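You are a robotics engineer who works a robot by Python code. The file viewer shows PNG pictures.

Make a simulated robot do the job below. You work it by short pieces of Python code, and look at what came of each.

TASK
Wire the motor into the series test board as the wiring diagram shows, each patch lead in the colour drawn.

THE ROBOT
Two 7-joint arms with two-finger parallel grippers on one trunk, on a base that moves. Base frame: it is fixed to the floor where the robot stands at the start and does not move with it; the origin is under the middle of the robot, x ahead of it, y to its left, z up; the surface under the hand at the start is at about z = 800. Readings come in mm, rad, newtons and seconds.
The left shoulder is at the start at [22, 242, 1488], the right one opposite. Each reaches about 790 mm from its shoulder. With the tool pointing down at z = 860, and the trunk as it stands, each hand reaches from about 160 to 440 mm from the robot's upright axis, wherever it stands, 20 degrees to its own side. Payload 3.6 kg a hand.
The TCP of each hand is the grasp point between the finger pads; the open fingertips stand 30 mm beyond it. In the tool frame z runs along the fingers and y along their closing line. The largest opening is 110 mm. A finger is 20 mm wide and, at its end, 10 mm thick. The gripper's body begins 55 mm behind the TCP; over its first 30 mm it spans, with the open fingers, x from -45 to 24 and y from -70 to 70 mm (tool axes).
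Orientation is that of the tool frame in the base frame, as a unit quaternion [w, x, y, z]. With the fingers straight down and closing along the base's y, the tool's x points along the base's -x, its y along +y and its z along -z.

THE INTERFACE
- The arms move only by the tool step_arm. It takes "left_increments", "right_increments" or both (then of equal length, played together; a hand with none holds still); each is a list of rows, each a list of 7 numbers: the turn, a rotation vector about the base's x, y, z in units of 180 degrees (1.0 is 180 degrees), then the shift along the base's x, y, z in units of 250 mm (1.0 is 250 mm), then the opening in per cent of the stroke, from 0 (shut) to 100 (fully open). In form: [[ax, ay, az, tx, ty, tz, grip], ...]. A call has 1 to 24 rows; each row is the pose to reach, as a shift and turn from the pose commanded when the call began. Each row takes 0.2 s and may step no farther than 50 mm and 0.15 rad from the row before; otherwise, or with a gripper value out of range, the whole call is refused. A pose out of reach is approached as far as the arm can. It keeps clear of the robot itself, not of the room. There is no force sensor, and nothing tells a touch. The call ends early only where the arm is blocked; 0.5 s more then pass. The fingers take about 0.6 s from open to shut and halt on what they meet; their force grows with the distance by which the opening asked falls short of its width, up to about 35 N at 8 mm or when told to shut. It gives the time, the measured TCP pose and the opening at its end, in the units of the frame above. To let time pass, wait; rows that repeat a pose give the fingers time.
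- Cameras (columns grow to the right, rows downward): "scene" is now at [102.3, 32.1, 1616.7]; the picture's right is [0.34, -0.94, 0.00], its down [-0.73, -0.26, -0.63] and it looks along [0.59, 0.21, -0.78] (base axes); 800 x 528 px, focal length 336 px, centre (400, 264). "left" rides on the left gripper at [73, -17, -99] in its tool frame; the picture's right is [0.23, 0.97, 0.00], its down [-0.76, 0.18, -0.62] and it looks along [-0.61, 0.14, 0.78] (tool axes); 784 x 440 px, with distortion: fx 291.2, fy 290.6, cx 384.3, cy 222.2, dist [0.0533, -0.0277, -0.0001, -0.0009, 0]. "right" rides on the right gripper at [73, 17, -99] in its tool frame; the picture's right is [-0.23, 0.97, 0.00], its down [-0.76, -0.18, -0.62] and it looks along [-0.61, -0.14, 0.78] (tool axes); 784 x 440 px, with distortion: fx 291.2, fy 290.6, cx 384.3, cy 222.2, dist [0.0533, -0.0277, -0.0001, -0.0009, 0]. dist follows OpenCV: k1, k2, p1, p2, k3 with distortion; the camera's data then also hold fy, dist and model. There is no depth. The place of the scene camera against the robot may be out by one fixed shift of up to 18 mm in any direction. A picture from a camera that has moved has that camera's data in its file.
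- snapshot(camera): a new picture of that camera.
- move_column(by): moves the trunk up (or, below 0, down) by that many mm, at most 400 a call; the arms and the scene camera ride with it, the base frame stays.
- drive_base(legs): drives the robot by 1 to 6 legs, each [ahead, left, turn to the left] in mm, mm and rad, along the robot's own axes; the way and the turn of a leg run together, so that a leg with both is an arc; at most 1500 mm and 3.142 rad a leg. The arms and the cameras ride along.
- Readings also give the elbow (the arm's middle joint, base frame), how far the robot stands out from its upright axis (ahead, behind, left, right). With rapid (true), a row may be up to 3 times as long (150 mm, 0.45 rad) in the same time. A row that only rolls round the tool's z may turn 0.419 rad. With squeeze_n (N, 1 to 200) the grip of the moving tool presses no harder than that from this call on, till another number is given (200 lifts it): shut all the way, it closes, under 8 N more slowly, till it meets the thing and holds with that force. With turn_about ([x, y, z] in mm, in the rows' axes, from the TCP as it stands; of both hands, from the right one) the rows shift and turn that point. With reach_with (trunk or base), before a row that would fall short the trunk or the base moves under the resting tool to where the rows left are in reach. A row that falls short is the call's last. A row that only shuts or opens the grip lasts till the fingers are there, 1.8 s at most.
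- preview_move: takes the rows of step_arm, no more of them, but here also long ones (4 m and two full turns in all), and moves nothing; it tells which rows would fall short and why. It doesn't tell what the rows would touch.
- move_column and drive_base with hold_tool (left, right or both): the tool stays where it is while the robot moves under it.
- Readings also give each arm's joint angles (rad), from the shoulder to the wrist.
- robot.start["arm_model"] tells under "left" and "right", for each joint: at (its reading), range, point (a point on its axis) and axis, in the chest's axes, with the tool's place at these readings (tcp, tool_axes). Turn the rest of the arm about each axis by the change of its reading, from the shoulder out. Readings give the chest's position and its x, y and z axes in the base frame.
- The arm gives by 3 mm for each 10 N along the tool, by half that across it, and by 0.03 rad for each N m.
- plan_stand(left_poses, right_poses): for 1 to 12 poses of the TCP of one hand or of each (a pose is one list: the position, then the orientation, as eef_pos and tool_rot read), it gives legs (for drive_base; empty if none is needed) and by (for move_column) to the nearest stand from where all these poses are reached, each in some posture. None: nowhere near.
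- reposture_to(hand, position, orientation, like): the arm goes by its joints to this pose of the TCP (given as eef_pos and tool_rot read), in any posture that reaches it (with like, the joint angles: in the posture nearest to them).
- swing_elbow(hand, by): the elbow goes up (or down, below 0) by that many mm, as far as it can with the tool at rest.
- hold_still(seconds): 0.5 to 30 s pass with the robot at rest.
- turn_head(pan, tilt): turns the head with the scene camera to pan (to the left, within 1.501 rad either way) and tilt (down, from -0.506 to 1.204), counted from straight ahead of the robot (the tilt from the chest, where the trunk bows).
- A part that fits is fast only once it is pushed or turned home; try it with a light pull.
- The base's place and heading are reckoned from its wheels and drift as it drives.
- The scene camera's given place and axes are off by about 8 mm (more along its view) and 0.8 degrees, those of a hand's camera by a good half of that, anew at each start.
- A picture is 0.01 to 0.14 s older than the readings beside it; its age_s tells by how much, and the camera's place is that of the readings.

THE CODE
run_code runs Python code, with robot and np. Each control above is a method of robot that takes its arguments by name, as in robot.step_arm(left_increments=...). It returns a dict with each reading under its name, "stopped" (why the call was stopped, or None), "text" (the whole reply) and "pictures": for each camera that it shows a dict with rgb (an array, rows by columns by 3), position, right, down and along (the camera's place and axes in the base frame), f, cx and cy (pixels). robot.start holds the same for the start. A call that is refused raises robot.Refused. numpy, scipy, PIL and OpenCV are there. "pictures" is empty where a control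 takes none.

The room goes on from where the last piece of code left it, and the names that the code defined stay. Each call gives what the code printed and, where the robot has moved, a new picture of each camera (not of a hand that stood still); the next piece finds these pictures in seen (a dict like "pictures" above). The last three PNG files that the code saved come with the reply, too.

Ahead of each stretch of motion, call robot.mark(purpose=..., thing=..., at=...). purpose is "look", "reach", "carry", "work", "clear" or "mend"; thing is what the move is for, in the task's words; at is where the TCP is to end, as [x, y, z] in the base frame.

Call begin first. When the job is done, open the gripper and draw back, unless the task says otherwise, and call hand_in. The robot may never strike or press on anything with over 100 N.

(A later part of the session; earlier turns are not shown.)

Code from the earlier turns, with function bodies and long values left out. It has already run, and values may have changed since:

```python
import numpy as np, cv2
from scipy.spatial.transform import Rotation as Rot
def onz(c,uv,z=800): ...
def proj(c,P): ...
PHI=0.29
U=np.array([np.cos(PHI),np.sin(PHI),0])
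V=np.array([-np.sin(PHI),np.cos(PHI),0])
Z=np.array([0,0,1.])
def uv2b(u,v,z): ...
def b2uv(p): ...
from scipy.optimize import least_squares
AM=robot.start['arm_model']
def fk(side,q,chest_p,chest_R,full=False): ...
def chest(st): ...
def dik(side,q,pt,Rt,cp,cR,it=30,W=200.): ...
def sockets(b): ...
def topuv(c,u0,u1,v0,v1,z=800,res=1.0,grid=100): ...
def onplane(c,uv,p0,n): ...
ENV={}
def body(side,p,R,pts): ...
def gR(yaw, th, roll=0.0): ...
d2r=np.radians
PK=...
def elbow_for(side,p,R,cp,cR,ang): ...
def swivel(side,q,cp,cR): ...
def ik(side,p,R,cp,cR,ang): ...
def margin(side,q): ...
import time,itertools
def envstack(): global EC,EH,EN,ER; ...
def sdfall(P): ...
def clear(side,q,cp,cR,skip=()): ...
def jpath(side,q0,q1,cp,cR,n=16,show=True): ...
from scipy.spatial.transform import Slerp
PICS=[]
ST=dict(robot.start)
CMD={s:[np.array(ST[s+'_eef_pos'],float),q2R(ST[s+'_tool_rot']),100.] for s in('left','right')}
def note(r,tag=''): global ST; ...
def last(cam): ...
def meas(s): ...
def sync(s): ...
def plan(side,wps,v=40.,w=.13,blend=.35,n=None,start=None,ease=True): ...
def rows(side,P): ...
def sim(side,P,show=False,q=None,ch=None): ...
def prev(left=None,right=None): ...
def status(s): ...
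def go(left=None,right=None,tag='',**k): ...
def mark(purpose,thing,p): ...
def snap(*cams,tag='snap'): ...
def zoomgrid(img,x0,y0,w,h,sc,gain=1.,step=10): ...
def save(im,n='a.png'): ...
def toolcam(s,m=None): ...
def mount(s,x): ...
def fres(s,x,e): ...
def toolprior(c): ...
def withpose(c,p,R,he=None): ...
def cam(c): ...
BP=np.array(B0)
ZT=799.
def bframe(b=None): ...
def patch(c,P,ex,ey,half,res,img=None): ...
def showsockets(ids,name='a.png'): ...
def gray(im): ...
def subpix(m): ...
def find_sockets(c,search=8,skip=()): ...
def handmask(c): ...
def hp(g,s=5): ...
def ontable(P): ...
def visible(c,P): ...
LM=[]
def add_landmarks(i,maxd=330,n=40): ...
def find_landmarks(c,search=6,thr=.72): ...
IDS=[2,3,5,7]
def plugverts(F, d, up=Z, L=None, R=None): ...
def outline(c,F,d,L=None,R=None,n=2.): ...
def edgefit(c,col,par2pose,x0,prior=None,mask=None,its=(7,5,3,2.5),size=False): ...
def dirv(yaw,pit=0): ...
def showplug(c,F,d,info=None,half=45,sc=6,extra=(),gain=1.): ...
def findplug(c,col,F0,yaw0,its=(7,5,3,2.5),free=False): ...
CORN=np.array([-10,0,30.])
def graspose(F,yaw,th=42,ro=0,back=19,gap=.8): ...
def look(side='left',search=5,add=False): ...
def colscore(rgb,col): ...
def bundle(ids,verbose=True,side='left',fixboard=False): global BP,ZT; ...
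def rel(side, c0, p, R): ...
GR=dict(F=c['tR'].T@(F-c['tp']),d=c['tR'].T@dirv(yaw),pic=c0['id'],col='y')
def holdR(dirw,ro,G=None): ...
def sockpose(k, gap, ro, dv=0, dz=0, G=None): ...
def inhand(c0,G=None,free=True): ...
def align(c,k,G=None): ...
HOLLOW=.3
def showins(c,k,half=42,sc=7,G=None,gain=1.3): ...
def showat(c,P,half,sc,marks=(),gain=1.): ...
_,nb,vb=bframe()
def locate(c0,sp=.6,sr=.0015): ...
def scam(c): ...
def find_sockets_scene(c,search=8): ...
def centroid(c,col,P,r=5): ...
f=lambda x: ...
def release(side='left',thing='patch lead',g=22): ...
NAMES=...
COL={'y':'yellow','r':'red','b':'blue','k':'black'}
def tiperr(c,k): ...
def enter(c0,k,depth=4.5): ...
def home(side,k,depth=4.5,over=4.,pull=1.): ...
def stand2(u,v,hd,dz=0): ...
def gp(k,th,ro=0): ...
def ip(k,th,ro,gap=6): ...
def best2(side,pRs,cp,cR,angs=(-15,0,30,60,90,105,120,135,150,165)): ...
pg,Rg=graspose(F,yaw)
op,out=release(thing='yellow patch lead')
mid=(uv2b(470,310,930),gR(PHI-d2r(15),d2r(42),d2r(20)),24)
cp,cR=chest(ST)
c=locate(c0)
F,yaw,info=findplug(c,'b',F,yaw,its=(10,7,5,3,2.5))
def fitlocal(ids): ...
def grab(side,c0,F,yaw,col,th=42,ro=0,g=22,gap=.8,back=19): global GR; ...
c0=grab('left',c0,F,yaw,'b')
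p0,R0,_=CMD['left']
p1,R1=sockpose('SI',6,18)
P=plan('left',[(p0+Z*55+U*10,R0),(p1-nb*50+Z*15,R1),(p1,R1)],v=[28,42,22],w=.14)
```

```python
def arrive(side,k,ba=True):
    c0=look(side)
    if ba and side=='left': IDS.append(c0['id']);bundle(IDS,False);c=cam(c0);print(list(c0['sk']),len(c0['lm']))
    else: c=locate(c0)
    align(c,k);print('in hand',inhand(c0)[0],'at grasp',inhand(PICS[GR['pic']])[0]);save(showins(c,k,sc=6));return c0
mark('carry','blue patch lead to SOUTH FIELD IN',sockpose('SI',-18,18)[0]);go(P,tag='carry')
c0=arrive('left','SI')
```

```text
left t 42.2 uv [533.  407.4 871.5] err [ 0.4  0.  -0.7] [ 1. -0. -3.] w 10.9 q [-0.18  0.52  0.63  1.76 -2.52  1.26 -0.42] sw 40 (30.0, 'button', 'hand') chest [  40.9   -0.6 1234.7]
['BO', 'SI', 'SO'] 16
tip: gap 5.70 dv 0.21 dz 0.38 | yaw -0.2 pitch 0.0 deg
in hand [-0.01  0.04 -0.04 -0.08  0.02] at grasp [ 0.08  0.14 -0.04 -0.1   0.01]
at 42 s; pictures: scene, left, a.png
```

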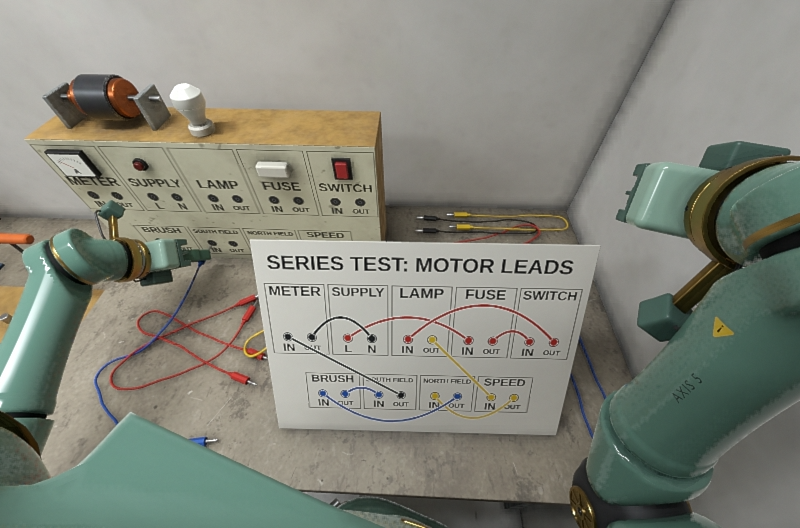

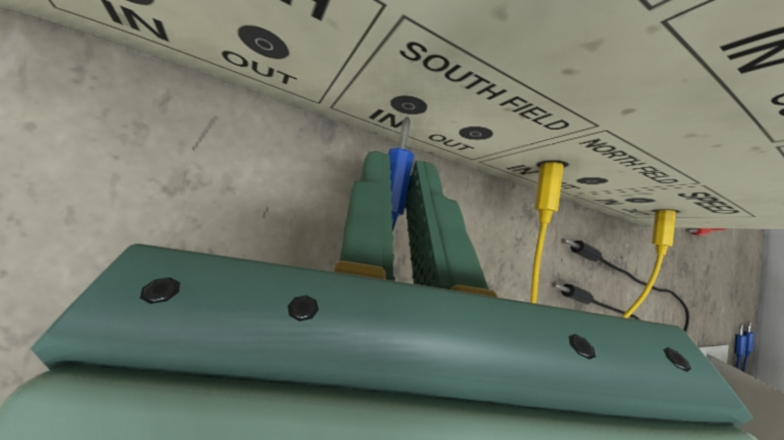

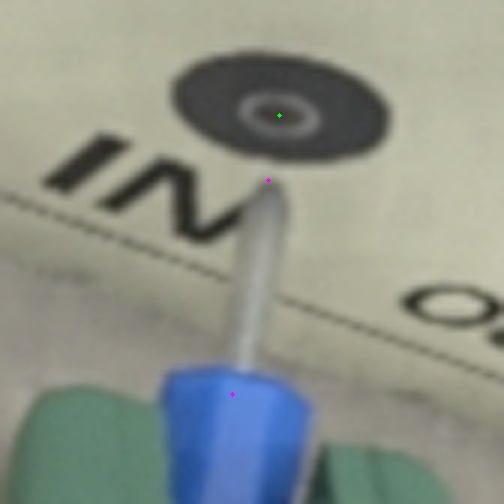

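```python
def insert(c0,k):
    side=c0['cam'];x0=inhand(c0)[0];c1=enter(c0,k);g,lat=tiperr(cam(c1),k);x1=inhand(c1)[0]
    if g>-2.6 or abs(x1[0]-x0[0])>.7 or np.linalg.norm(lat)>1.3: print('CHECK ENTRY');return c1
    return home(side,k)
c0=insert(c0,'SI')
s0=snap('scene');save(topuv(scam(s0),170,640,130,640,z=ZT+5,res=.7,grid=50),'b.png')
```

```text
left t 43.4 uv [540.9 407.9 872.8] err [-1.9 -0.1  1. ] [4. 0. 0.] w 10.9 q [-0.15  0.53  0.61  1.73 -2.53  1.25 -0.42] sw 40 (22.3, 'button', 'hand') chest [  41.    -0.3 1234.7]
pic 29 ['BO', 'SI', 'SO'] 11 shift [ 0.65 -0.35 -0.35] [-0.18 -0.39 -0.31] rms 0.43
tip: gap -3.81 dv 0.20 dz 0.18 | yaw -0.1 pitch 0.1 deg
in hand [ 0.01  0.11 -0.03 -0.14  0.02]
left t 44.5 uv [556.7 408.7 872.9] err [-3.7 -0.1  1.1] [ 1.  0. -4.] w 10.9 q [-0.1   0.56  0.58  1.67 -2.53  1.25 -0.42] sw 39 (15.6, 'button', 'hand') chest [  38.1   -0.1 1233.8]
pic 30 ['BI', 'BO'] 7 shift [ 0.37 -0.3  -0.16] [-0.38 -0.14 -0.22] rms 0.61
tip: gap -18.21 dv 0.18 dz 0.41 | yaw -0.2 pitch -0.1 deg
left t 45.0 uv [556.6 408.5 872.6] err [1.  1.2 0.8] [ 5. -3.  1.] w 10.9 q [-0.11  0.55  0.58  1.68 -2.53  1.24 -0.41] sw 39 (15.9, 'button', 'hand') chest [  39.1    1.4 1234.1]
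pic 31 ['BI', 'BO'] 7 shift [ 0.19 -0.3   0.11] [-0.08 -0.25 -0.11] rms 0.56
tip: gap -18.28 dv 0.17 dz 0.41 | yaw -0.1 pitch 0.3 deg
in hand [ 0.15  0.11 -0.03 -0.07  0.01]
at 45 s; pictures: scene, left, a.png, b.png
```

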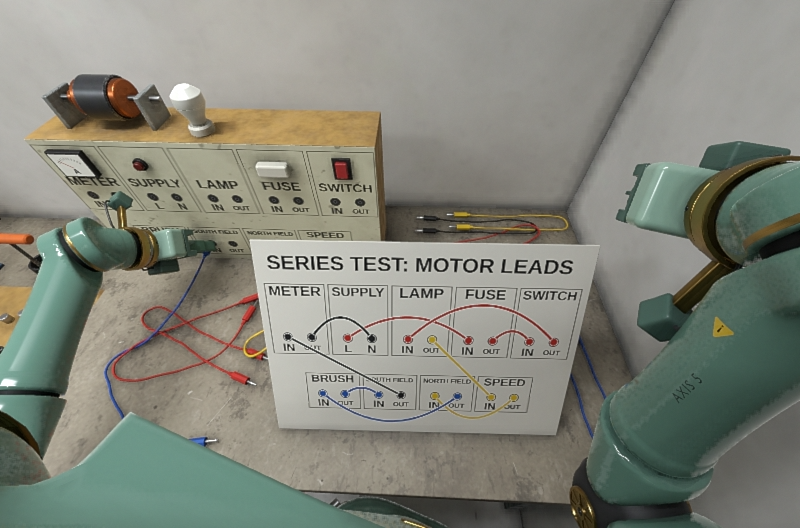

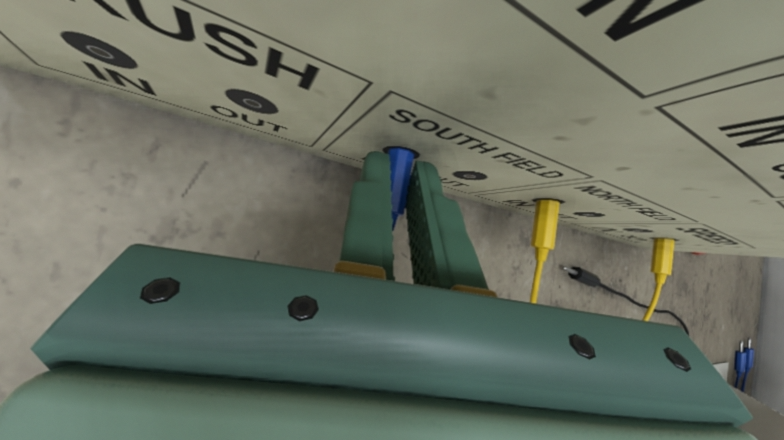

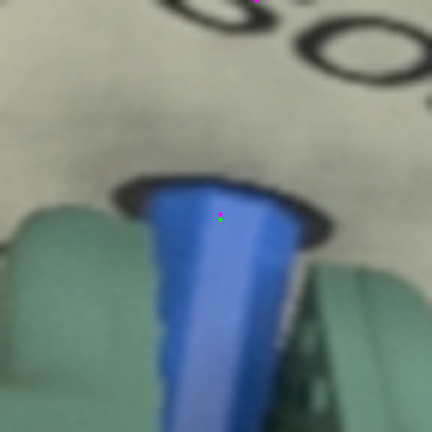

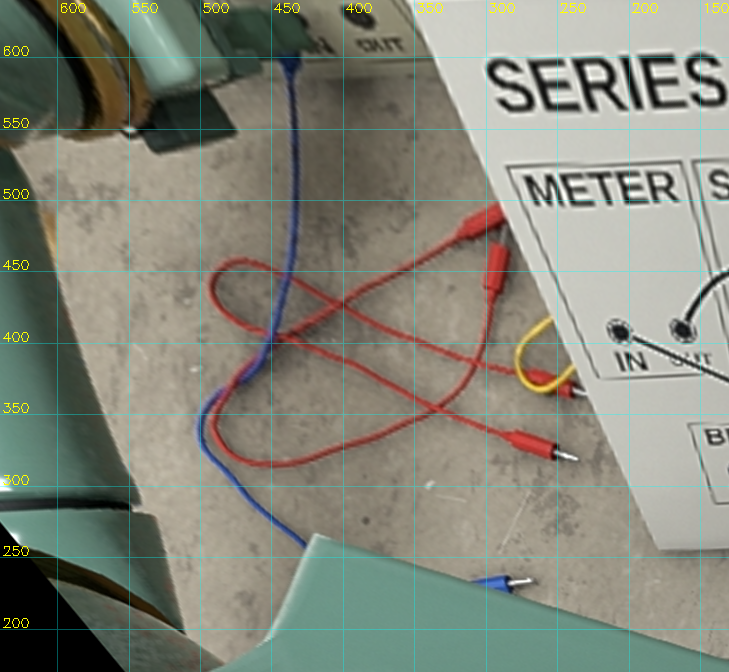

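```python
def topre(side,F,yaw,col,via=(),th=42,ro=0,thing='patch lead',old='patch lead',h=24,vv=42,dry=False,rel_=True,outd=40,hi=None):
    pg,Rg=graspose(F,yaw,th,ro);p,R,g=CMD[side]
    W=([(p-R[:,2]*outd,R,22)] if rel_ else [])+list(via)+[(pg+(Z*(h+45) if hi is None else hi),Rg,24),(pg+Z*h,Rg,24)]
    vs=([25] if rel_ else [])+[vv]*(len(via)+1)+[25]
    P=plan(side,W,v=vs,w=.14,start=[p,R,22 if rel_ else g]);sim(side,P,dry);prev(**{side:P})
    if dry:return
    if rel_: mark('clear',old,p-R[:,2]*outd);go(**{side:[(p,R,22)]},tag='open')
    mark('reach',thing,pg);go(**{side:P},tag='pre')
    return seeplug(side,F,yaw,col)
def seeplug(side,F,yaw,col):
    c0=look(side);c=locate(c0)
    F,yaw,info=findplug(c,col,F,yaw,its=(12,9,7,5,3,2.5));print('plug',b2uv(F),'yaw %.1f'%np.degrees(yaw-PHI),info and (info['n'],info['N'],info['rms']))
    if info:
        F3,y3,i3,pit=findplug(c,col,F,yaw,its=(3,2.5),free=True);print('free fit: dz %.1f pitch %.1f'%(F3[2]-F[2],np.degrees(pit)))
    save(showplug(c,F,dirv(yaw),info,half=60,sc=4,gain=1.6 if col=='k' else 1));return c0,F,yaw
c0,F,yaw=topre('left',uv2b(234,284,ZT+6),PHI-d2r(85),'b',thing='other plug of the blue patch lead',old='blue patch lead',hi=Z*70+U*25)
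```

```text
sim left 16 rows; worst (17.3, 'button', 'hand', 0) margin 0.10 err 0.0 q [-1.04  0.51  0.66  2.13 -1.92  1.45 -2.08] swivel 92
preview: every row is in reach
left t 45.6 uv [555.4 407.3 871.9] err [ 0.2 -0.3  0.1] [1. 5. 0.] w 23.7 q [-0.11  0.55  0.58  1.68 -2.54  1.25 -0.41] sw 39 (17.5, 'button', 'hand') chest [  39.3    1.3 1234.1]
left t 49.2 uv [230.6 316.  852. ] err [-0.8  0.2 -1.6] [ 1. -2.  2.] w 25.6 q [-0.98  0.43  0.7   2.14 -2.01  1.57 -2.13] sw 86 (64.0, 'table', 'hand') chest [  39.6    0.2 1232. ]
pic 33 [] 6 shift [-0.34 -0.3  -0.57] [-1.01  0.67  2.45] rms 2.22
plug [233.13 281.69 805.82] yaw -79.9 (68, 72, 0.32)
free fit: dz -4.6 pitch -6.0
at 49 s; pictures: scene, left, a.png
```

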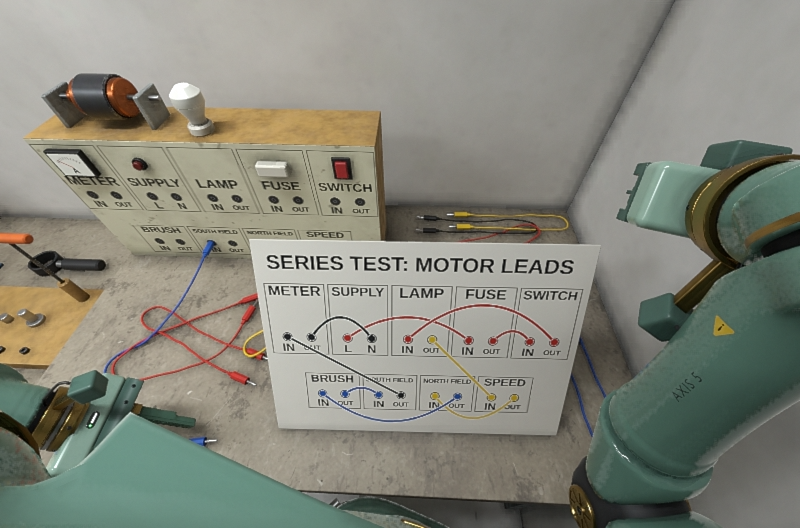

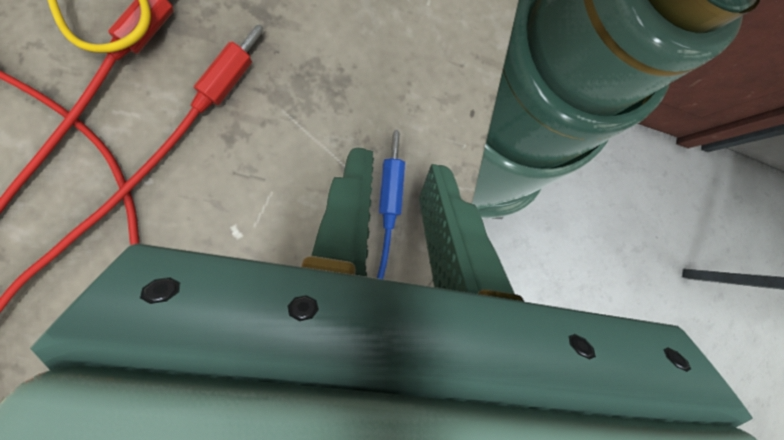

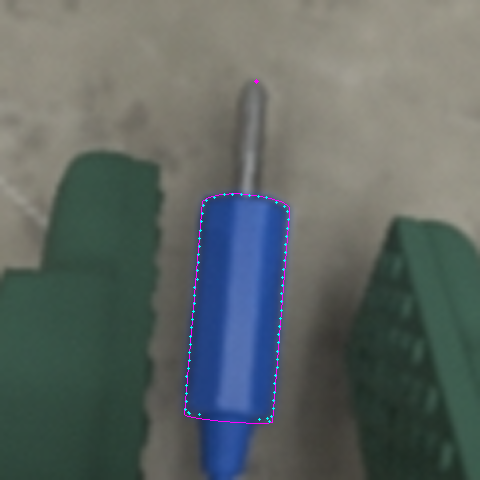

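```python
_locate=locate
def locate(c0,**k):
    import io,contextlib
    for _ in range(4):
        with contextlib.redirect_stdout(io.StringIO()) as s: c=_locate(c0,**k)
        e={j:np.linalg.norm(proj(c,LM[j]['P'])-uv) for j,uv in c0.get('lm',{}).items()}
        bad=[j for j in e if e[j]>1.3 and e[j]>.6*max(e.values())]
        if not bad:break
        for j in bad:del c0['lm'][j]
    print(s.getvalue().strip());return c
c=locate(c0);F,yaw,info=findplug(c,'b',F,yaw)
c0=grab('left',c0,F,yaw,'b')
def carry(side,k,ro,via=(),lift=55,dry=False,gap=6,app=(50,15),liftv=None,vv=42):
    p0,R0,_=CMD[side];p1,R1=sockpose(k,gap,ro);nb=bframe()[1]
    W=([(p0+(Z*lift if liftv is None else liftv),R0)] if lift else [])+list(via)+[(p1-nb*app[0]+Z*app[1],R1),(p1,R1)]
    P=plan(side,W,v=([28] if lift else [])+[vv]*(len(via)+1)+[22],w=.14);sim(side,P,dry);prev(**{side:P})
    if dry:return
    mark('carry',COL[GR['col']]+' patch lead to '+NAMES[k],sockpose(k,-18,ro)[0]);go(**{side:P},tag='carry');return arrive(side,k)
carry('left','BO',10,dry=True)
```

```text
pic 33 [] 5 shift [-0.14 -0.07 -0.09] [-0.01  0.1   0.02] rms 0.11
left t 50.7 uv [227.9 313.1 831. ] err [ 0.1 -0.3  0.1] [ 0.  3. -2.] w 10.7 q [-0.94  0.37  0.66  2.09 -2.05  1.54 -2.12] sw 84 (42.0, 'table', 'hand') chest [  39.7    0.1 1231.5]
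pic 33 [] 12 shift [-0.22 -0.21 -0.32] [-0.26  0.27  0.75]
pic 34 [] 13 shift [ 0.14  0.28 -0.44] [-0.25  0.37  0.95]
plug moved [ 0.66 -0.08  0.  ] in tool [ 7.58 -0.04 39.67] [ 0.74 -0.01  0.67] (44, 0.23) corner over table 1.4
0 [228. 313. 846.] [-0.97  0.37  0.7   2.14 -2.04  1.55 -2.09] 84 (57.7, 'table', 'hand')
1 [228. 314. 872.] [-1.01  0.37  0.77  2.21 -2.01  1.59 -2.06] 84 (84.2, 'table', 'hand')
2 [241. 321. 886.] [-0.99  0.37  0.82  2.22 -1.99  1.61 -1.99] 81 (97.4, 'table', 'hand')
3 [265. 336. 886.] [-0.93  0.36  0.85  2.17 -1.99  1.6  -1.88] 77 (97.7, 'table', 'hand')
4 [289. 351. 887.] [-0.86  0.36  0.88  2.13 -2.01  1.59 -1.77] 72 (97.7, 'table', 'hand')
5 [313. 366. 887.] [-0.79  0.36  0.9   2.09 -2.04  1.57 -1.65] 67 (97.6, 'table', 'hand')
6 [337. 381. 887.] [-0.72  0.36  0.91  2.06 -2.08  1.54 -1.51] 63 (97.6, 'table', 'hand')
7 [361. 396. 887.] [-0.65  0.37  0.92  2.02 -2.13  1.52 -1.38] 58 (97.5, 'table', 'hand')
8 [385. 410. 888.] [-0.58  0.38  0.93  1.99 -2.2   1.49 -1.24] 54 (97.5, 'table', 'hand')
9 [409. 425. 888.] [-0.5   0.39  0.92  1.96 -2.28  1.47 -1.1 ] 50 (97.5, 'table', 'hand')
10 [433. 440. 888.] [-0.43  0.41  0.91  1.92 -2.37  1.45 -0.95] 46 (97.6, 'table', 'hand')
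11 [457. 455. 889.] [-0.35  0.42  0.89  1.88 -2.48  1.43 -0.81] 42 (97.7, 'table', 'hand')
12 [480. 467. 887.] [-0.27  0.44  0.87  1.84 -2.6   1.42 -0.67] 38 (78.2, 'meter', 'hand')
13 [502. 470. 883.] [-0.2   0.47  0.83  1.76 -2.61  1.4  -0.67] 36 (57.0, 'meter', 'hand')
14 [522. 470. 877.] [-0.14  0.49  0.79  1.69 -2.62  1.38 -0.67] 35 (37.1, 'meter', 'hand')
15 [531. 471. 874.] [-0.11  0.51  0.77  1.65 -2.63  1.37 -0.67] 34 (28.5, 'meter', 'hand')
sim left 16 rows; worst (28.5, 'meter', 'hand', 15) margin 0.15 err 0.0 q [-0.11  0.51  0.77  1.65 -2.63  1.37 -0.67] swivel 34
preview: every row is in reach
at 51 s; pictures: scene, left, a.png
```

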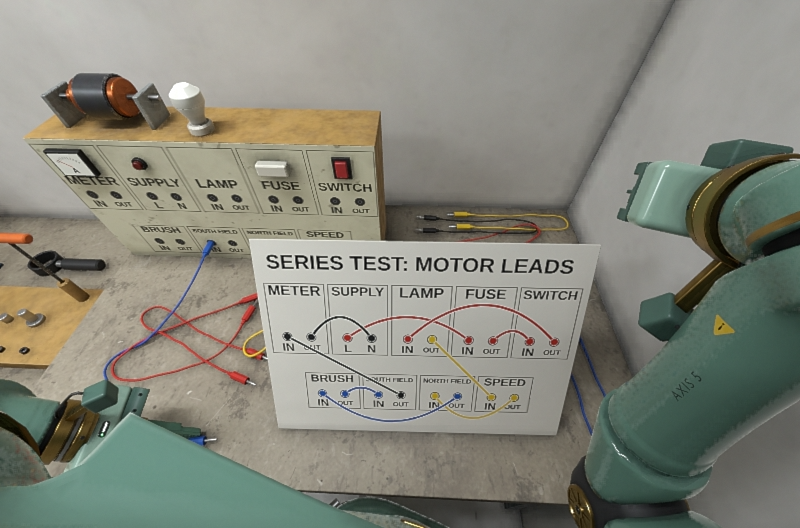

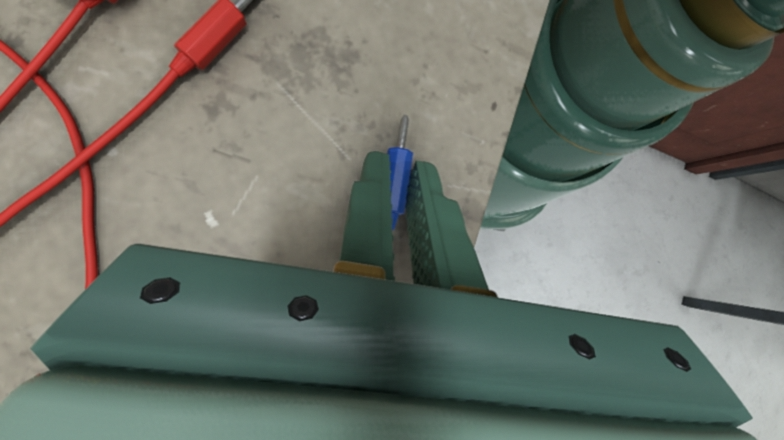

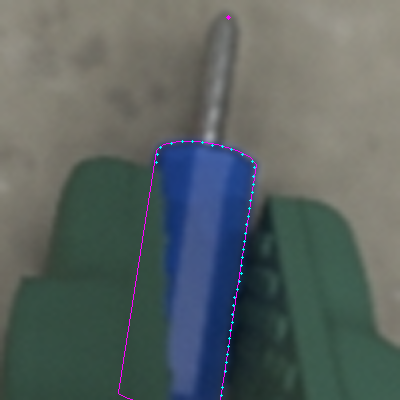

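```python
c0=carry('left','BO',15,via=[(uv2b(330,470,905),gR(PHI-d2r(35),d2r(42),d2r(8)))])
```

```text
sim left 16 rows; worst (29.7, 'meter', 'hand', 15) margin 0.14 err 0.0 q [-0.14  0.55  0.76  1.6  -2.49  1.33 -0.64] swivel 38
preview: every row is in reach
left t 54.3 uv [531.  472.4 871.8] err [ 0.1 -0.2 -1.5] [ 2. -2. -6.] w 10.6 q [-0.12  0.53  0.78  1.6  -2.51  1.36 -0.68] sw 36 (30.7, 'meter', 'hand') chest [  39.7    0.2 1231.9]
['BI', 'BO', 'SO'] 21
tip: gap 5.36 dv 0.10 dz -1.61 | yaw -0.3 pitch 0.1 deg
in hand [-0.02  0.17 -0.03 -0.14  0.01] at grasp [ 0.07  0.23 -0.02 -0.11 -0.01]
at 54 s; pictures: scene, left, a.png
```

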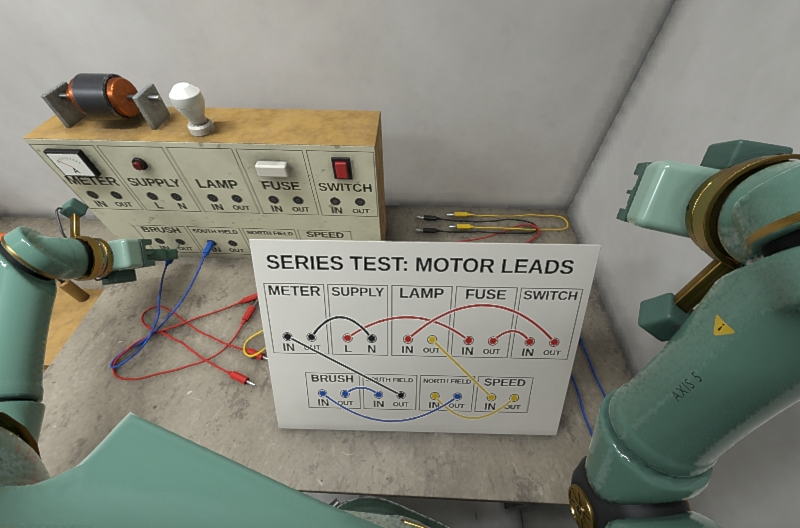

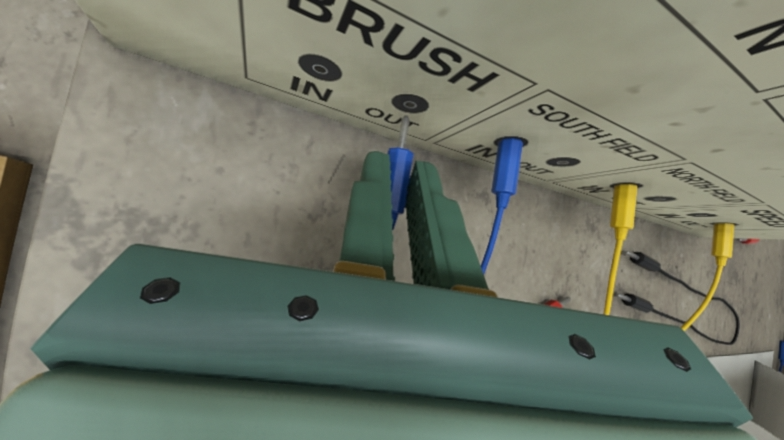

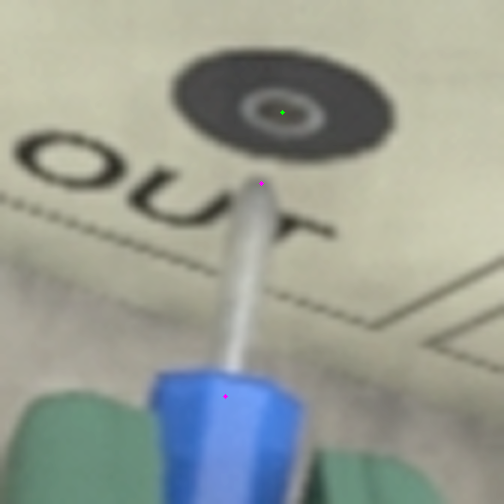

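```python
c0=insert(c0,'BO')
c=cam(PICS[IDS[-1]]);save(topuv(c,400,600,-120,330,z=ZT+6,res=.45,grid=50),'b.png')
```

```text
left t 55.5 uv [539.7 473.  872.8] err [-1.3  0.  -2.1] [-2.  4. -4.] w 10.6 q [-0.09  0.55  0.75  1.57 -2.52  1.36 -0.68] sw 35 (21.0, 'meter', 'hand') chest [  39.8    0.4 1231.8]
pic 36 ['BI'] 15 shift [ 0.45 -0.39 -0.1 ] [-0.14 -0.28 -0.12] rms 0.28
tip: gap -4.33 dv -0.46 dz -0.70 | yaw -0.3 pitch -0.3 deg
in hand [-0.01  0.2  -0.03 -0.15  0.01]
left t 56.6 uv [554.6 473.6 873.3] err [-3.9 -0.4 -1.6] [-6. 12. -3.] w 10.6 q [-0.03  0.57  0.72  1.52 -2.55  1.37 -0.68] sw 34 (5.3, 'meter', 'hand') chest [  39.5   -0.5 1233.1]
pic 37 ['BI'] 11 shift [ 0.99 -0.51 -0.07] [ 0.22 -0.06  0.92] rms 0.48
tip: gap -18.58 dv -0.31 dz -0.80 | yaw -0.1 pitch -0.7 deg
left t 57.1 uv [554.4 473.6 873.1] err [ 0.7  1.  -1.8] [ 0.  6. -0.] w 10.6 q [-0.04  0.56  0.73  1.53 -2.55  1.36 -0.68] sw 34 (6.3, 'meter', 'hand') chest [  40.1    0.9 1232.7]
pic 38 ['BI'] 11 shift [ 1.13 -0.48  0.05] [-1.3  -0.1  -0.24] rms 0.50
tip: gap -18.47 dv -0.30 dz -0.56 | yaw -0.1 pitch -0.3 deg
in hand [ 0.19  0.11 -0.04 -0.11  0.01]
at 57 s; pictures: scene, left, a.png, b.png
```

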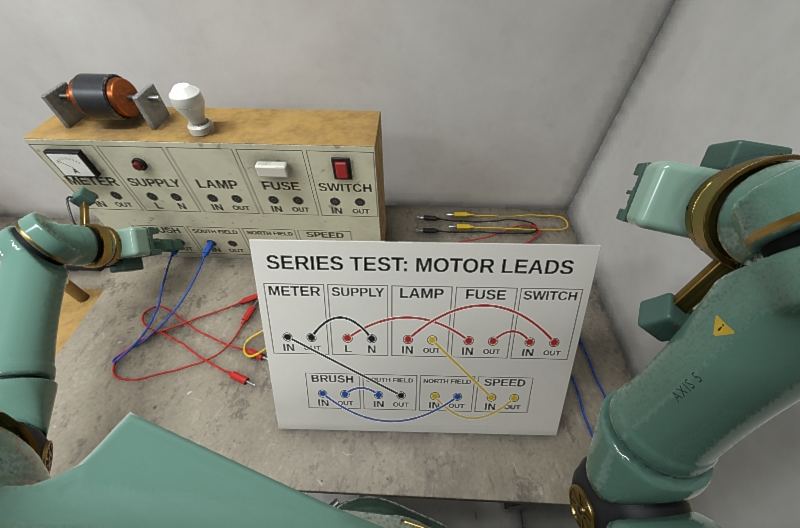

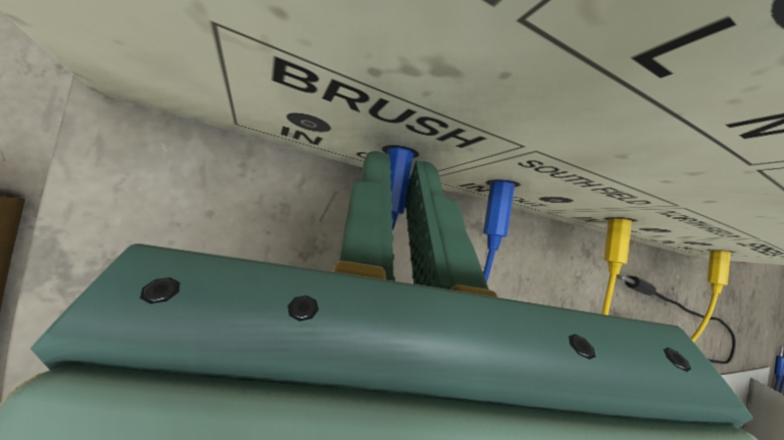

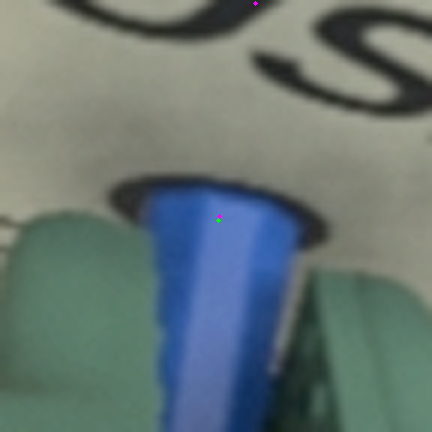

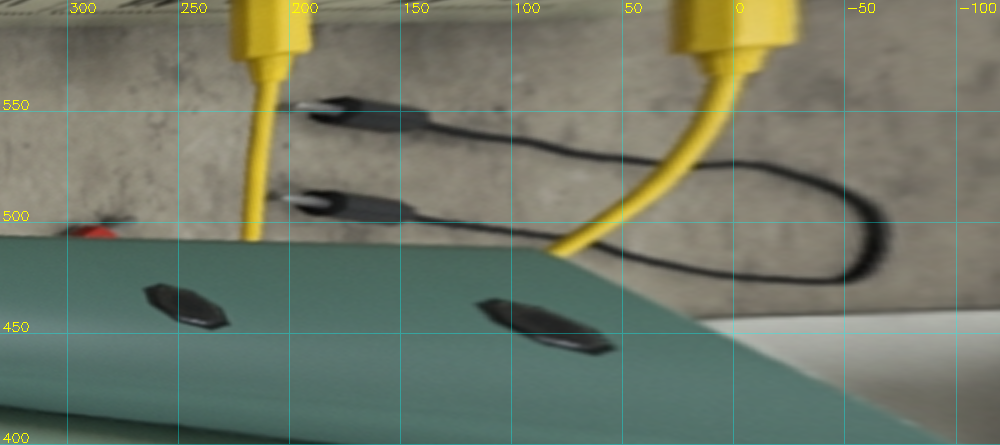

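```python
def addplug(k):
    S=sockets(BP)[k];nb=bframe()[1];ENV['plug'+k]=(S-nb*21,Rot.from_rotvec([0,0,BP[2]]).as_matrix(),np.array([21,6.5,6.5]));envstack()
for k in('NI','PO','SI','BO'):addplug(k)
c35=cam(PICS[35]);c28=cam(PICS[28])
for uv in((722,266),(716,290),(700,315),(686,329)):
    print([b2uv(onplane(c35,uv,uv2b(0,v,0),V)).round() for v in(135,150,170)])
def qsw(side,q,ang,ch=None):
    cp,cR=ch or chest(ST);p,R=fk(side,q,cp,cR);qs=ik(side,p,R,cp,cR,ang);return min(qs,key=lambda x:np.abs(x-q).max()) if qs else None
FK1=uv2b(510,186,ZT+6);YK1=PHI+d2r(83)
p,R,_=CMD['left'];cp,cR=chest(ST)
for ro in(-8,-4):
  pg,Rg=graspose(FK1,YK1,40,ro,back=20)
  pa=uv2b(490,380,960);Ra=gR(PHI+d2r(10),d2r(41),d2r(10))
  Pa=plan('left',[(p-R[:,2]*40,R,22),(pa,Ra,24)],v=[25,42]);qa=sim('left',Pa)
  for sw in(90,100,110,120,130):
    q=qsw('left',qa,sw)
    if q is None:continue
    Pb=plan('left',[(uv2b(505,270,985),gR(PHI+d2r(55),d2r(40),0)),(pg+Z*110+V*25,Rg),(pg+Z*45+V*25,Rg),(pg,Rg)],start=[pa,Ra,24]);print(ro,sw,end=' ');sim('left',Pb,q=q)
```

```text
[array([553., 135., 850.]), array([552., 150., 855.]), array([550., 170., 862.])]
[array([531., 135., 848.]), array([531., 150., 853.]), array([530., 170., 859.])]
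[array([506., 135., 838.]), array([506., 150., 844.]), array([507., 170., 851.])]
[array([490., 135., 829.]), array([491., 150., 835.]), array([493., 170., 843.])]
sim left 6 rows; worst (13.8, 'meter', 'hand', 0) margin 0.02 err 5.3 q [-0.41  0.66  0.65  2.23 -2.84  1.46  0.1 ] swivel 52
-8 90 sim left 14 rows; worst (-45.2, 'board', 'hand', 13) margin 0.02 err 177.7 q [-1.13  2.55  0.63  1.54 -1.99  1.56  2.41] swivel 134
-8 100 sim left 14 rows; worst (-0.3, 'card', 'wrist', 5) margin 0.02 err 65.7 q [ 1.5   0.43 -2.17  1.38 -2.38  1.92  2.15] swivel 117
-8 110 sim left 14 rows; worst (-0.3, 'card', 'wrist', 5) margin 0.02 err 70.4 q [ 1.5   0.43 -2.17  1.38 -2.38  1.92  2.15] swivel 117
-8 120 sim left 14 rows; worst (-0.3, 'card', 'wrist', 5) margin 0.02 err 74.3 q [ 1.5   0.43 -2.17  1.38 -2.38  1.92  2.15] swivel 117
-8 130 sim left 14 rows; worst (-0.3, 'card', 'wrist', 5) margin 0.02 err 76.6 q [ 1.49  0.43 -2.17  1.38 -2.39  1.92  2.14] swivel 117
sim left 6 rows; worst (13.8, 'meter', 'hand', 0) margin 0.02 err 5.3 q [-0.41  0.66  0.65  2.23 -2.84  1.46  0.1 ] swivel 52
-4 90 sim left 14 rows; worst (-40.3, 'board', 'hand', 13) margin 0.02 err 174.1 q [-1.13  2.55  0.63  1.59 -2.05  1.54  2.51] swivel 133
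-4 100 sim left 14 rows; worst (-0.4, 'card', 'wrist', 5) margin 0.02 err 66.0 q [ 1.5   0.45 -2.17  1.44 -2.44  1.91  2.23] swivel 116
-4 110 sim left 14 rows; worst (-0.4, 'card', 'wrist', 5) margin 0.02 err 70.3 q [ 1.5   0.45 -2.17  1.44 -2.44  1.91  2.23] swivel 116
-4 120 sim left 14 rows; worst (-0.4, 'card', 'wrist', 5) margin 0.02 err 74.0 q [ 1.5   0.45 -2.17  1.44 -2.44  1.91  2.23] swivel 116
-4 130 sim left 14 rows; worst (-0.4, 'card', 'wrist', 5) margin 0.02 err 76.1 q [ 1.49  0.45 -2.16  1.44 -2.45  1.91  2.23] swivel 116
at 57 s; pictures: none, as the robot has not moved
```

```python
import io,contextlib
def simq(side,P,q=None,ch=None):
    cp,cR=ch or chest(ST);q=np.array(ST[side+'_joint angles']) if q is None else q;worst=(1e9,);mm=9;em=0;pp,RR=fk(side,q,cp,cR)
    for i,(p,R,g) in enumerate(P):
        sl=Slerp([0,1],Rot.from_matrix([RR,R]))
        for t in(.5,1): q,e=dik(side,q,pp+(p-pp)*t,sl(t).as_matrix(),cp,cR,it=8)
        pp,RR=p,R;c=clear(side,q,cp,cR);mm=min(mm,margin(side,q));em=max(em,e)
        if c[0]<worst[0]:worst=c+(i,)
        if em>20:break
    return q,worst,mm,em
def swingpath(side,q,ang,ch=None):
    ch=ch or chest(ST);a0=swivel(side,q,*ch);w=(1e9,);mm=9
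    if a0<-90:a0+=360
    for a in np.linspace(a0,ang,max(2,int(abs(ang-a0)/6))):
        q2=qsw(side,q,a,ch)
        if q2 is None or np.abs(q2-q).max()>.6:return None,(-99,),0
        q=q2;w=min(w,clear(side,q,*ch));mm=min(mm,margin(side,q))
    return q,w,mm
pg,Rg=graspose(FK1,YK1,40,-8,back=20);out=[]
for v,z,yw,ro in itertools.product((230,280),(900,960),(-5,15),(30,45)):
    pa=uv2b(505,v,z);Ra=gR(PHI+d2r(yw),d2r(41),d2r(ro))
    Pa=plan('left',[(p-R[:,2]*40,R,22),(pa,Ra,24)],v=[25,42]);qa,w1,m1,e1=simq('left',Pa)
    for sw in(100,115,130):
        q,w2,m2=swingpath('left',qa,sw)
        if q is None:continue
        Pb=plan('left',[(pg+Z*120+V*40,gR(PHI+d2r(60),d2r(40),0)),(pg+Z*45+V*25,Rg),(pg,Rg)],start=[pa,Ra,24]);q3,w3,m3,e3=simq('left',Pb,q)
        out.append((w3[0],v,z,yw,ro,sw,w1[:2],w2[:2],w3[1:],round(min(m1,m2,m3),2),round(max(e1,e3)),round(swivel('left',q3,cp,cR))))
for o in sorted(out,key=lambda o:-o[0])[:10]:print(o)
for sw in(110,120,130,140,150):print(sw,[(q,clear('left',q,cp,cR)) for q in ik('left',pg,Rg,cp,cR,sw) if q[5]>0])
```

```text
(44.2, 280, 960, 15, 30, 100, (14.2, 'meter'), (55.0, 'card'), ('card', 'hand', 0), -0.12, 60, 96)
(42.5, 280, 900, -5, 30, 100, (14.0, 'meter'), (52.8, 'plugNI'), ('card', 'wrist', 2), 0.02, 34, 79)
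(42.4, 280, 900, -5, 30, 115, (14.0, 'meter'), (52.8, 'plugNI'), ('card', 'wrist', 2), -0.23, 37, 84)
(41.1, 280, 960, 15, 45, 100, (14.2, 'meter'), (78.2, 'card'), ('card', 'hand', 1), -0.27, 46, 73)
(39.9, 280, 960, -5, 30, 100, (14.2, 'meter'), (59.7, 'button'), ('card', 'hand', 2), 0.02, 26, 102)
(39.0, 280, 960, -5, 45, 100, (14.2, 'meter'), (42.3, 'button'), ('card', 'hand', 3), 0.02, 21, 93)
(28.5, 230, 900, -5, 30, 100, (14.3, 'meter'), (59.6, 'card'), ('card', 'wrist', 1), -0.02, 28, 80)
(22.1, 230, 960, -5, 30, 100, (14.4, 'meter'), (39.4, 'card'), ('card', 'hand', 1), 0.02, 21, 97)
(13.9, 230, 960, -5, 45, 100, (14.4, 'meter'), (57.1, 'card'), ('card', 'hand', 3), 0.02, 43, 81)
(7.8, 230, 900, -5, 45, 100, (14.3, 'meter'), (59.2, 'board'), ('card', 'wrist', 3), 0.02, 61, 74)
110 [(array([ 1.43,  0.46, -2.05,  1.38, -2.53,  2.03,  2.07]), (3.8, 'card', 'fore'))]
120 [(array([ 1.53,  0.41, -2.23,  1.38, -2.32,  1.87,  2.18]), (11.6, 'plugPO', 'hand'))]
130 [(array([ 1.61,  0.34, -2.4 ,  1.38, -2.12,  1.71,  2.26]), (11.6, 'plugPO', 'hand'))]
140 [(array([ 1.68,  0.25, -2.56,  1.38, -1.92,  1.56,  2.32]), (11.6, 'plugPO', 'hand'))]
150 []
at 57 s; pictures: none, as the robot has not moved
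```

```python
PK['K1b']=(508.2,171,83)
def table2(side,name,pR,ch,angs,sg=-1):
    print(name)
    for a in angs:
        qs=[q for q in ik(side,*pR,*ch,a) if q[5]*sg>0]
        for q in qs[:2]:print('   ',a,q,'m%.2f'%margin(side,q),clear(side,q,*ch))
CH1=stand2(10,130,PHI+d2r(52))
table2('right','K1b',gp('K1b',40,-5),CH1,(100,120,140,160))
table2('right','SO',ip('SO',40,0),CH1,(100,120,140))
table2('right','B2a',gp('B2a',40,-10),CH1,(30,60,90,120))
table2('right','NO',ip('NO',40,30),CH1,(100,120,140))
table2('right','Y2b',gp('Y2b',40,8),CH1,(100,120,150,170))
table2('right','PI',ip('PI',40,50),CH1,(100,120,140))
table2('right','K2b',gp('K2b',40,5),CH1,(100,120,150,170))
table2('right','R3b',gp('R3b',33,0),CH1,(100,120,150,170))
table2('right','WO',ip('WO',33,0),CH1,(90,120,150))
```

```text
K1b
    100 [-0.68  1.13  0.12  2.01  1.44 -0.52  2.87] m0.13 (-22.7, 'card', 'fore')
    120 [-0.71  1.42 -0.06  2.01  1.19 -0.18  3.13] m-0.13 (13.9, 'plugPO', 'hand')
    140 [-1.06  1.71  0.09  2.01 -1.1  -0.19 -0.68] m0.09 (14.0, 'plugPO', 'hand')
    160 [-1.07  1.99 -0.11  2.01 -1.17 -0.53 -0.26] m0.08 (14.0, 'plugPO', 'hand')
SO
    100 [ 1.4   0.66 -1.9   1.77  1.25 -1.89 -0.29] m0.67 (27.9, 'plugSI', 'hand')
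    120 [ 1.67  0.53 -2.29  1.77  1.32 -1.63 -0.19] m0.28 (27.9, 'plugSI', 'hand')
B2a
    30 [-0.31 -0.06  1.87  1.69  1.63 -1.76  2.8 ] m0.21 (9.4, 'card', 'fore')
    60 [-0.69 -0.09  1.47  1.69  1.73 -1.27  2.75] m0.25 (20.6, 'card', 'wrist')
    90 [-1.05  0.02  1.09  1.69  1.91 -0.78  2.61] m0.11 (20.6, 'card', 'wrist')
NO
    100 [ 1.33  0.71 -1.9   1.8   1.69 -2.4  -0.27] m0.47 (13.8, 'plugNI', 'hand')
    120 [ 1.62  0.58 -2.3   1.8   1.7  -2.03 -0.32] m0.26 (13.9, 'plugNI', 'hand')
Y2b
    100 [-0.3   1.14  0.17  0.49  2.81 -1.55  1.39] m0.05 (-11.5, 'card', 'upper')
    120 [-0.3   1.22 -0.17  0.49 -3.14 -1.49  1.29] m-0.28 (4.0, 'card', 'upper')
    150 [-0.09  1.33 -0.88  0.49 -2.6  -1.46  1.15] m0.26 (25.0, 'card', 'upper')
    170 [ 0.25  1.36 -1.56  0.49 -2.22 -1.5   1.07] m0.46 (26.2, 'wallb', 'hand')
PI
    100 [ 1.23  0.73 -1.89  1.76  2.16 -2.96  0.03] m-0.09 (18.0, 'switch', 'upper')
    120 [ 1.51  0.6  -2.31  1.76  1.94 -2.36 -0.29] m0.26 (22.0, 'card', 'fore')
K2b
    100 [-0.6   1.11  0.38  1.02  2.61 -1.23  1.6 ] m0.25 (-12.4, 'card', 'upper')
    120 [-0.72  1.27  0.19  1.02  2.96 -1.1   1.4 ] m-0.09 (27.0, 'card', 'upper')
    150 [-0.55  1.51 -0.45  1.02 -2.69 -1.05  1.05] m0.17 (40.6, 'wallb', 'hand')
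R3b
    100 [-0.9   1.    0.65  1.3   2.39 -1.33  1.74] m0.26 (-15.3, 'card', 'fore')
    100 [ 2.24  2.15 -2.49  1.3   2.39 -1.33  1.74] m0.08 (-15.3, 'card', 'fore')
    120 [-1.15  1.16  0.59  1.3   2.67 -1.11  1.52] m0.00 (25.9, 'card', 'fore')
    120 [ 1.99  1.98 -2.55  1.3   2.67 -1.11  1.52] m0.02 (25.9, 'card', 'fore')
    150 [ 1.27  1.74 -2.28  1.3  -3.01 -0.94  1.08] m-0.15 (44.5, 'table', 'hand')
    170 [ 2.95  1.44  2.03  1.3  -2.52 -0.97  0.79] m0.02 (44.5, 'table', 'hand')
    170 [-0.2   1.7  -1.11  1.3  -2.52 -0.97  0.79] m0.34 (44.5, 'table', 'hand')
WO
at 57 s; pictures: none, as the robot has not moved
```

```python
def stand3(u,v,hd,z):
    t=np.clip((1400-z)/(1400-1233),0,1.5);pit=.007+t*.1015;R=Rot.from_rotvec([0,0,hd]).as_matrix()
    return uv2b(u,v,z)+R@[4.5+365*(pit-.007),1,0],R@Rot.from_rotvec([0,pit,0]).as_matrix()
PLUGS=[k for k in EN if k.startswith('plug')]
def best3(side,pRs,cp,cR,angs=(15,30,45,60,75,90,105,120),sg=-1):
    best=(-99,);ip_=[i for i,k in enumerate(EN) if not k.startswith('plug')]
    for tag,(p,R) in pRs:
        S=cR@np.array(AM[side]['point'][1])+cp;W=p-R[:,2]*190
        if np.linalg.norm(W-S)>594:continue
        for a in angs:
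            E=elbow_for(side,p,R,cp,cR,a);P,r,nm=body(side,p,R,np.array([S,S,S,E,E,W,W]));c=min(30,(sdfall(P)[ip_]-r).min())
            if c>best[0]+.5 and c>-8:
                for q in ik(side,p,R,cp,cR,a):
                    if q[5]*sg>0 and margin(side,q)>.13 and q[4]>0 and q[1]<1.35 and c>best[0]+.5:best=(round(c),tag,a)
    return best
t0=time.time();RES=[]
for z,hd,v in itertools.product((1290,1340),(45,60,75),(-20,60,140,220)):
    cp,cR=stand3(15,v,PHI+d2r(hd),z);s={}
    for k in('Y2b','K2b','R3b','K1b'): s[k]=best3('right',[('(%d,%d)'%(th,ro),gp(k,th,ro)) for th in((33,40) if k!='K1b' else (40,)) for ro in((0,10) if k!='K1b' else(-8,0))],cp,cR)
    s['B2']=best3('right',[('a(%d)'%th,gp('B2a',th,-10)) for th in(40,)]+[('b(%d)'%th,gp('B2b',th,5)) for th in(40,)],cp,cR)
    for k,th,ros in(('NO',40,(0,20,40)),('SO',40,(-15,0,15)),('PI',40,(30,50)),('N',38,(-20,0)),('WO',33,(0,))): s[k]=best3('right',[('(%d)'%ro,ip(k,th,ro)) for ro in ros],cp,cR)
    print(z,hd,v,*[k+':'+('%d%s@%d'%b if b[0]>-99 else 'x') for k,b in s.items()])
print(time.time()-t0)
```

```text
1290 45 -20 Y2b:28(40,10)@90 K2b:30(33,0)@105 R3b:21(33,0)@120 K1b:19(40,-8)@105 B2:x NO:x SO:x PI:x N:30(-20)@75 WO:29(0)@75
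1290 45 60 Y2b:28(33,10)@105 K2b:30(33,0)@105 R3b:30(33,0)@120 K1b:19(40,-8)@120 B2:21a(40)@45 NO:-1(20)@120 SO:28(15)@120 PI:x N:30(-20)@75 WO:29(0)@75
1290 45 140 Y2b:x K2b:29(33,0)@105 R3b:30(33,0)@120 K1b:19(40,-8)@120 B2:21a(40)@60 NO:29(40)@120 SO:30(0)@120 PI:4(50)@120 N:30(-20)@75 WO:x
1290 45 220 Y2b:x K2b:17(33,10)@105 R3b:9(33,0)@105 K1b:8(40,-8)@120 B2:21a(40)@75 NO:30(40)@120 SO:30(0)@105 PI:17(50)@120 N:30(-20)@75 WO:x
1290 60 -20 Y2b:30(33,10)@105 K2b:30(33,0)@105 R3b:30(33,0)@120 K1b:19(40,-8)@105 B2:x NO:1(20)@120 SO:24(0)@120 PI:x N:30(-20)@75 WO:29(0)@75
1290 60 60 Y2b:28(33,10)@105 K2b:30(33,0)@105 R3b:30(33,0)@120 K1b:19(40,-8)@120 B2:21a(40)@75 NO:30(40)@120 SO:30(0)@105 PI:10(50)@120 N:30(-20)@75 WO:x
1290 60 140 Y2b:x K2b:30(33,0)@105 R3b:30(33,0)@120 K1b:19(40,-8)@120 B2:21a(40)@75 NO:30(20)@120 SO:30(-15)@120 PI:28(50)@120 N:30(-20)@75 WO:x
1290 60 220 Y2b:x K2b:x R3b:12(33,0)@105 K1b:x B2:19a(40)@90 NO:30(20)@120 SO:30(-15)@120 PI:28(50)@120 N:30(-20)@75 WO:x
1290 75 -20 Y2b:30(33,10)@105 K2b:30(33,0)@105 R3b:18(40,0)@105 K1b:19(40,-8)@120 B2:x NO:30(40)@120 SO:30(0)@105 PI:10(50)@120 N:30(-20)@75 WO:x
1290 75 60 Y2b:25(33,10)@105 K2b:30(33,0)@105 R3b:8(40,0)@105 K1b:3(40,-8)@105 B2:8a(40)@30 NO:30(20)@120 SO:30(-15)@120 PI:30(50)@120 N:30(-20)@90 WO:x
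1290 75 140 Y2b:x K2b:22(33,10)@105 R3b:13(33,0)@105 K1b:x B2:20a(40)@90 NO:30(20)@120 SO:30(-15)@120 PI:23(50)@120 N:30(-20)@90 WO:x
1290 75 220 Y2b:x K2b:x R3b:x K1b:x B2:x NO:29(40)@120 SO:30(0)@105 PI:20(50)@120 N:30(0)@90 WO:x
1340 45 -20 Y2b:30(33,10)@90 K2b:30(33,0)@90 R3b:30(33,0)@90 K1b:19(40,0)@105 B2:21a(40)@45 NO:x SO:x PI:x N:30(-20)@30 WO:29(0)@75
1340 45 60 Y2b:x K2b:30(33,10)@105 R3b:30(33,0)@105 K1b:19(40,-8)@105 B2:21a(40)@30 NO:-4(20)@120 SO:25(0)@120 PI:x N:30(-20)@60 WO:29(0)@75
1340 45 140 Y2b:x K2b:30(33,10)@105 R3b:27(33,0)@105 K1b:19(40,-8)@120 B2:21a(40)@45 NO:24(40)@120 SO:30(0)@120 PI:-6(50)@120 N:30(-20)@75 WO:29(0)@75
1340 45 220 Y2b:x K2b:x R3b:11(33,10)@105 K1b:9(40,-8)@120 B2:21a(40)@75 NO:30(40)@120 SO:30(0)@105 PI:9(50)@120 N:30(-20)@75 WO:29(0)@75
1340 60 -20 Y2b:30(33,10)@90 K2b:30(33,0)@90 R3b:30(33,0)@105 K1b:19(40,-8)@105 B2:21a(40)@90 NO:-4(20)@120 SO:21(0)@120 PI:x N:30(-20)@60 WO:29(0)@75
1340 60 60 Y2b:x K2b:30(33,0)@90 R3b:30(33,0)@105 K1b:19(40,-8)@105 B2:21a(40)@60 NO:25(40)@120 SO:30(0)@105 PI:-2(50)@120 N:30(-20)@60 WO:29(0)@75
1340 60 140 Y2b:x K2b:30(33,10)@105 R3b:29(33,0)@105 K1b:19(40,-8)@120 B2:21a(40)@75 NO:30(40)@105 SO:30(-15)@120 PI:19(50)@120 N:30(-20)@60 WO:x
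1340 60 220 Y2b:x K2b:x R3b:x K1b:1(40,-8)@120 B2:17a(40)@90 NO:30(20)@120 SO:30(-15)@120 PI:27(50)@120 N:30(-20)@75 WO:x
1340 75 -20 Y2b:30(33,10)@90 K2b:30(33,0)@90 R3b:30(33,0)@105 K1b:19(40,0)@105 B2:7a(40)@15 NO:21(40)@120 SO:30(0)@105 PI:-3(50)@120 N:30(-20)@60 WO:29(0)@75
1340 75 60 Y2b:x K2b:30(33,0)@90 R3b:30(33,0)@105 K1b:19(40,-8)@120 B2:15a(40)@45 NO:30(20)@120 SO:30(-15)@120 PI:21(50)@120 N:30(-20)@60 WO:x
1340 75 140 Y2b:x K2b:x R3b:16(33,10)@105 K1b:9(40,-8)@120 B2:21a(40)@105 NO:30(20)@120 SO:30(-15)@120 PI:30(50)@120 N:30(-20)@60 WO:x
1340 75 220 Y2b:x K2b:x R3b:x K1b:x B2:x NO:30(20)@120 SO:30(-15)@120 PI:30(50)@120 N:30(-20)@75 WO:26(0)@60
7.811093091964722
at 57 s; pictures: none, as the robot has not moved
```

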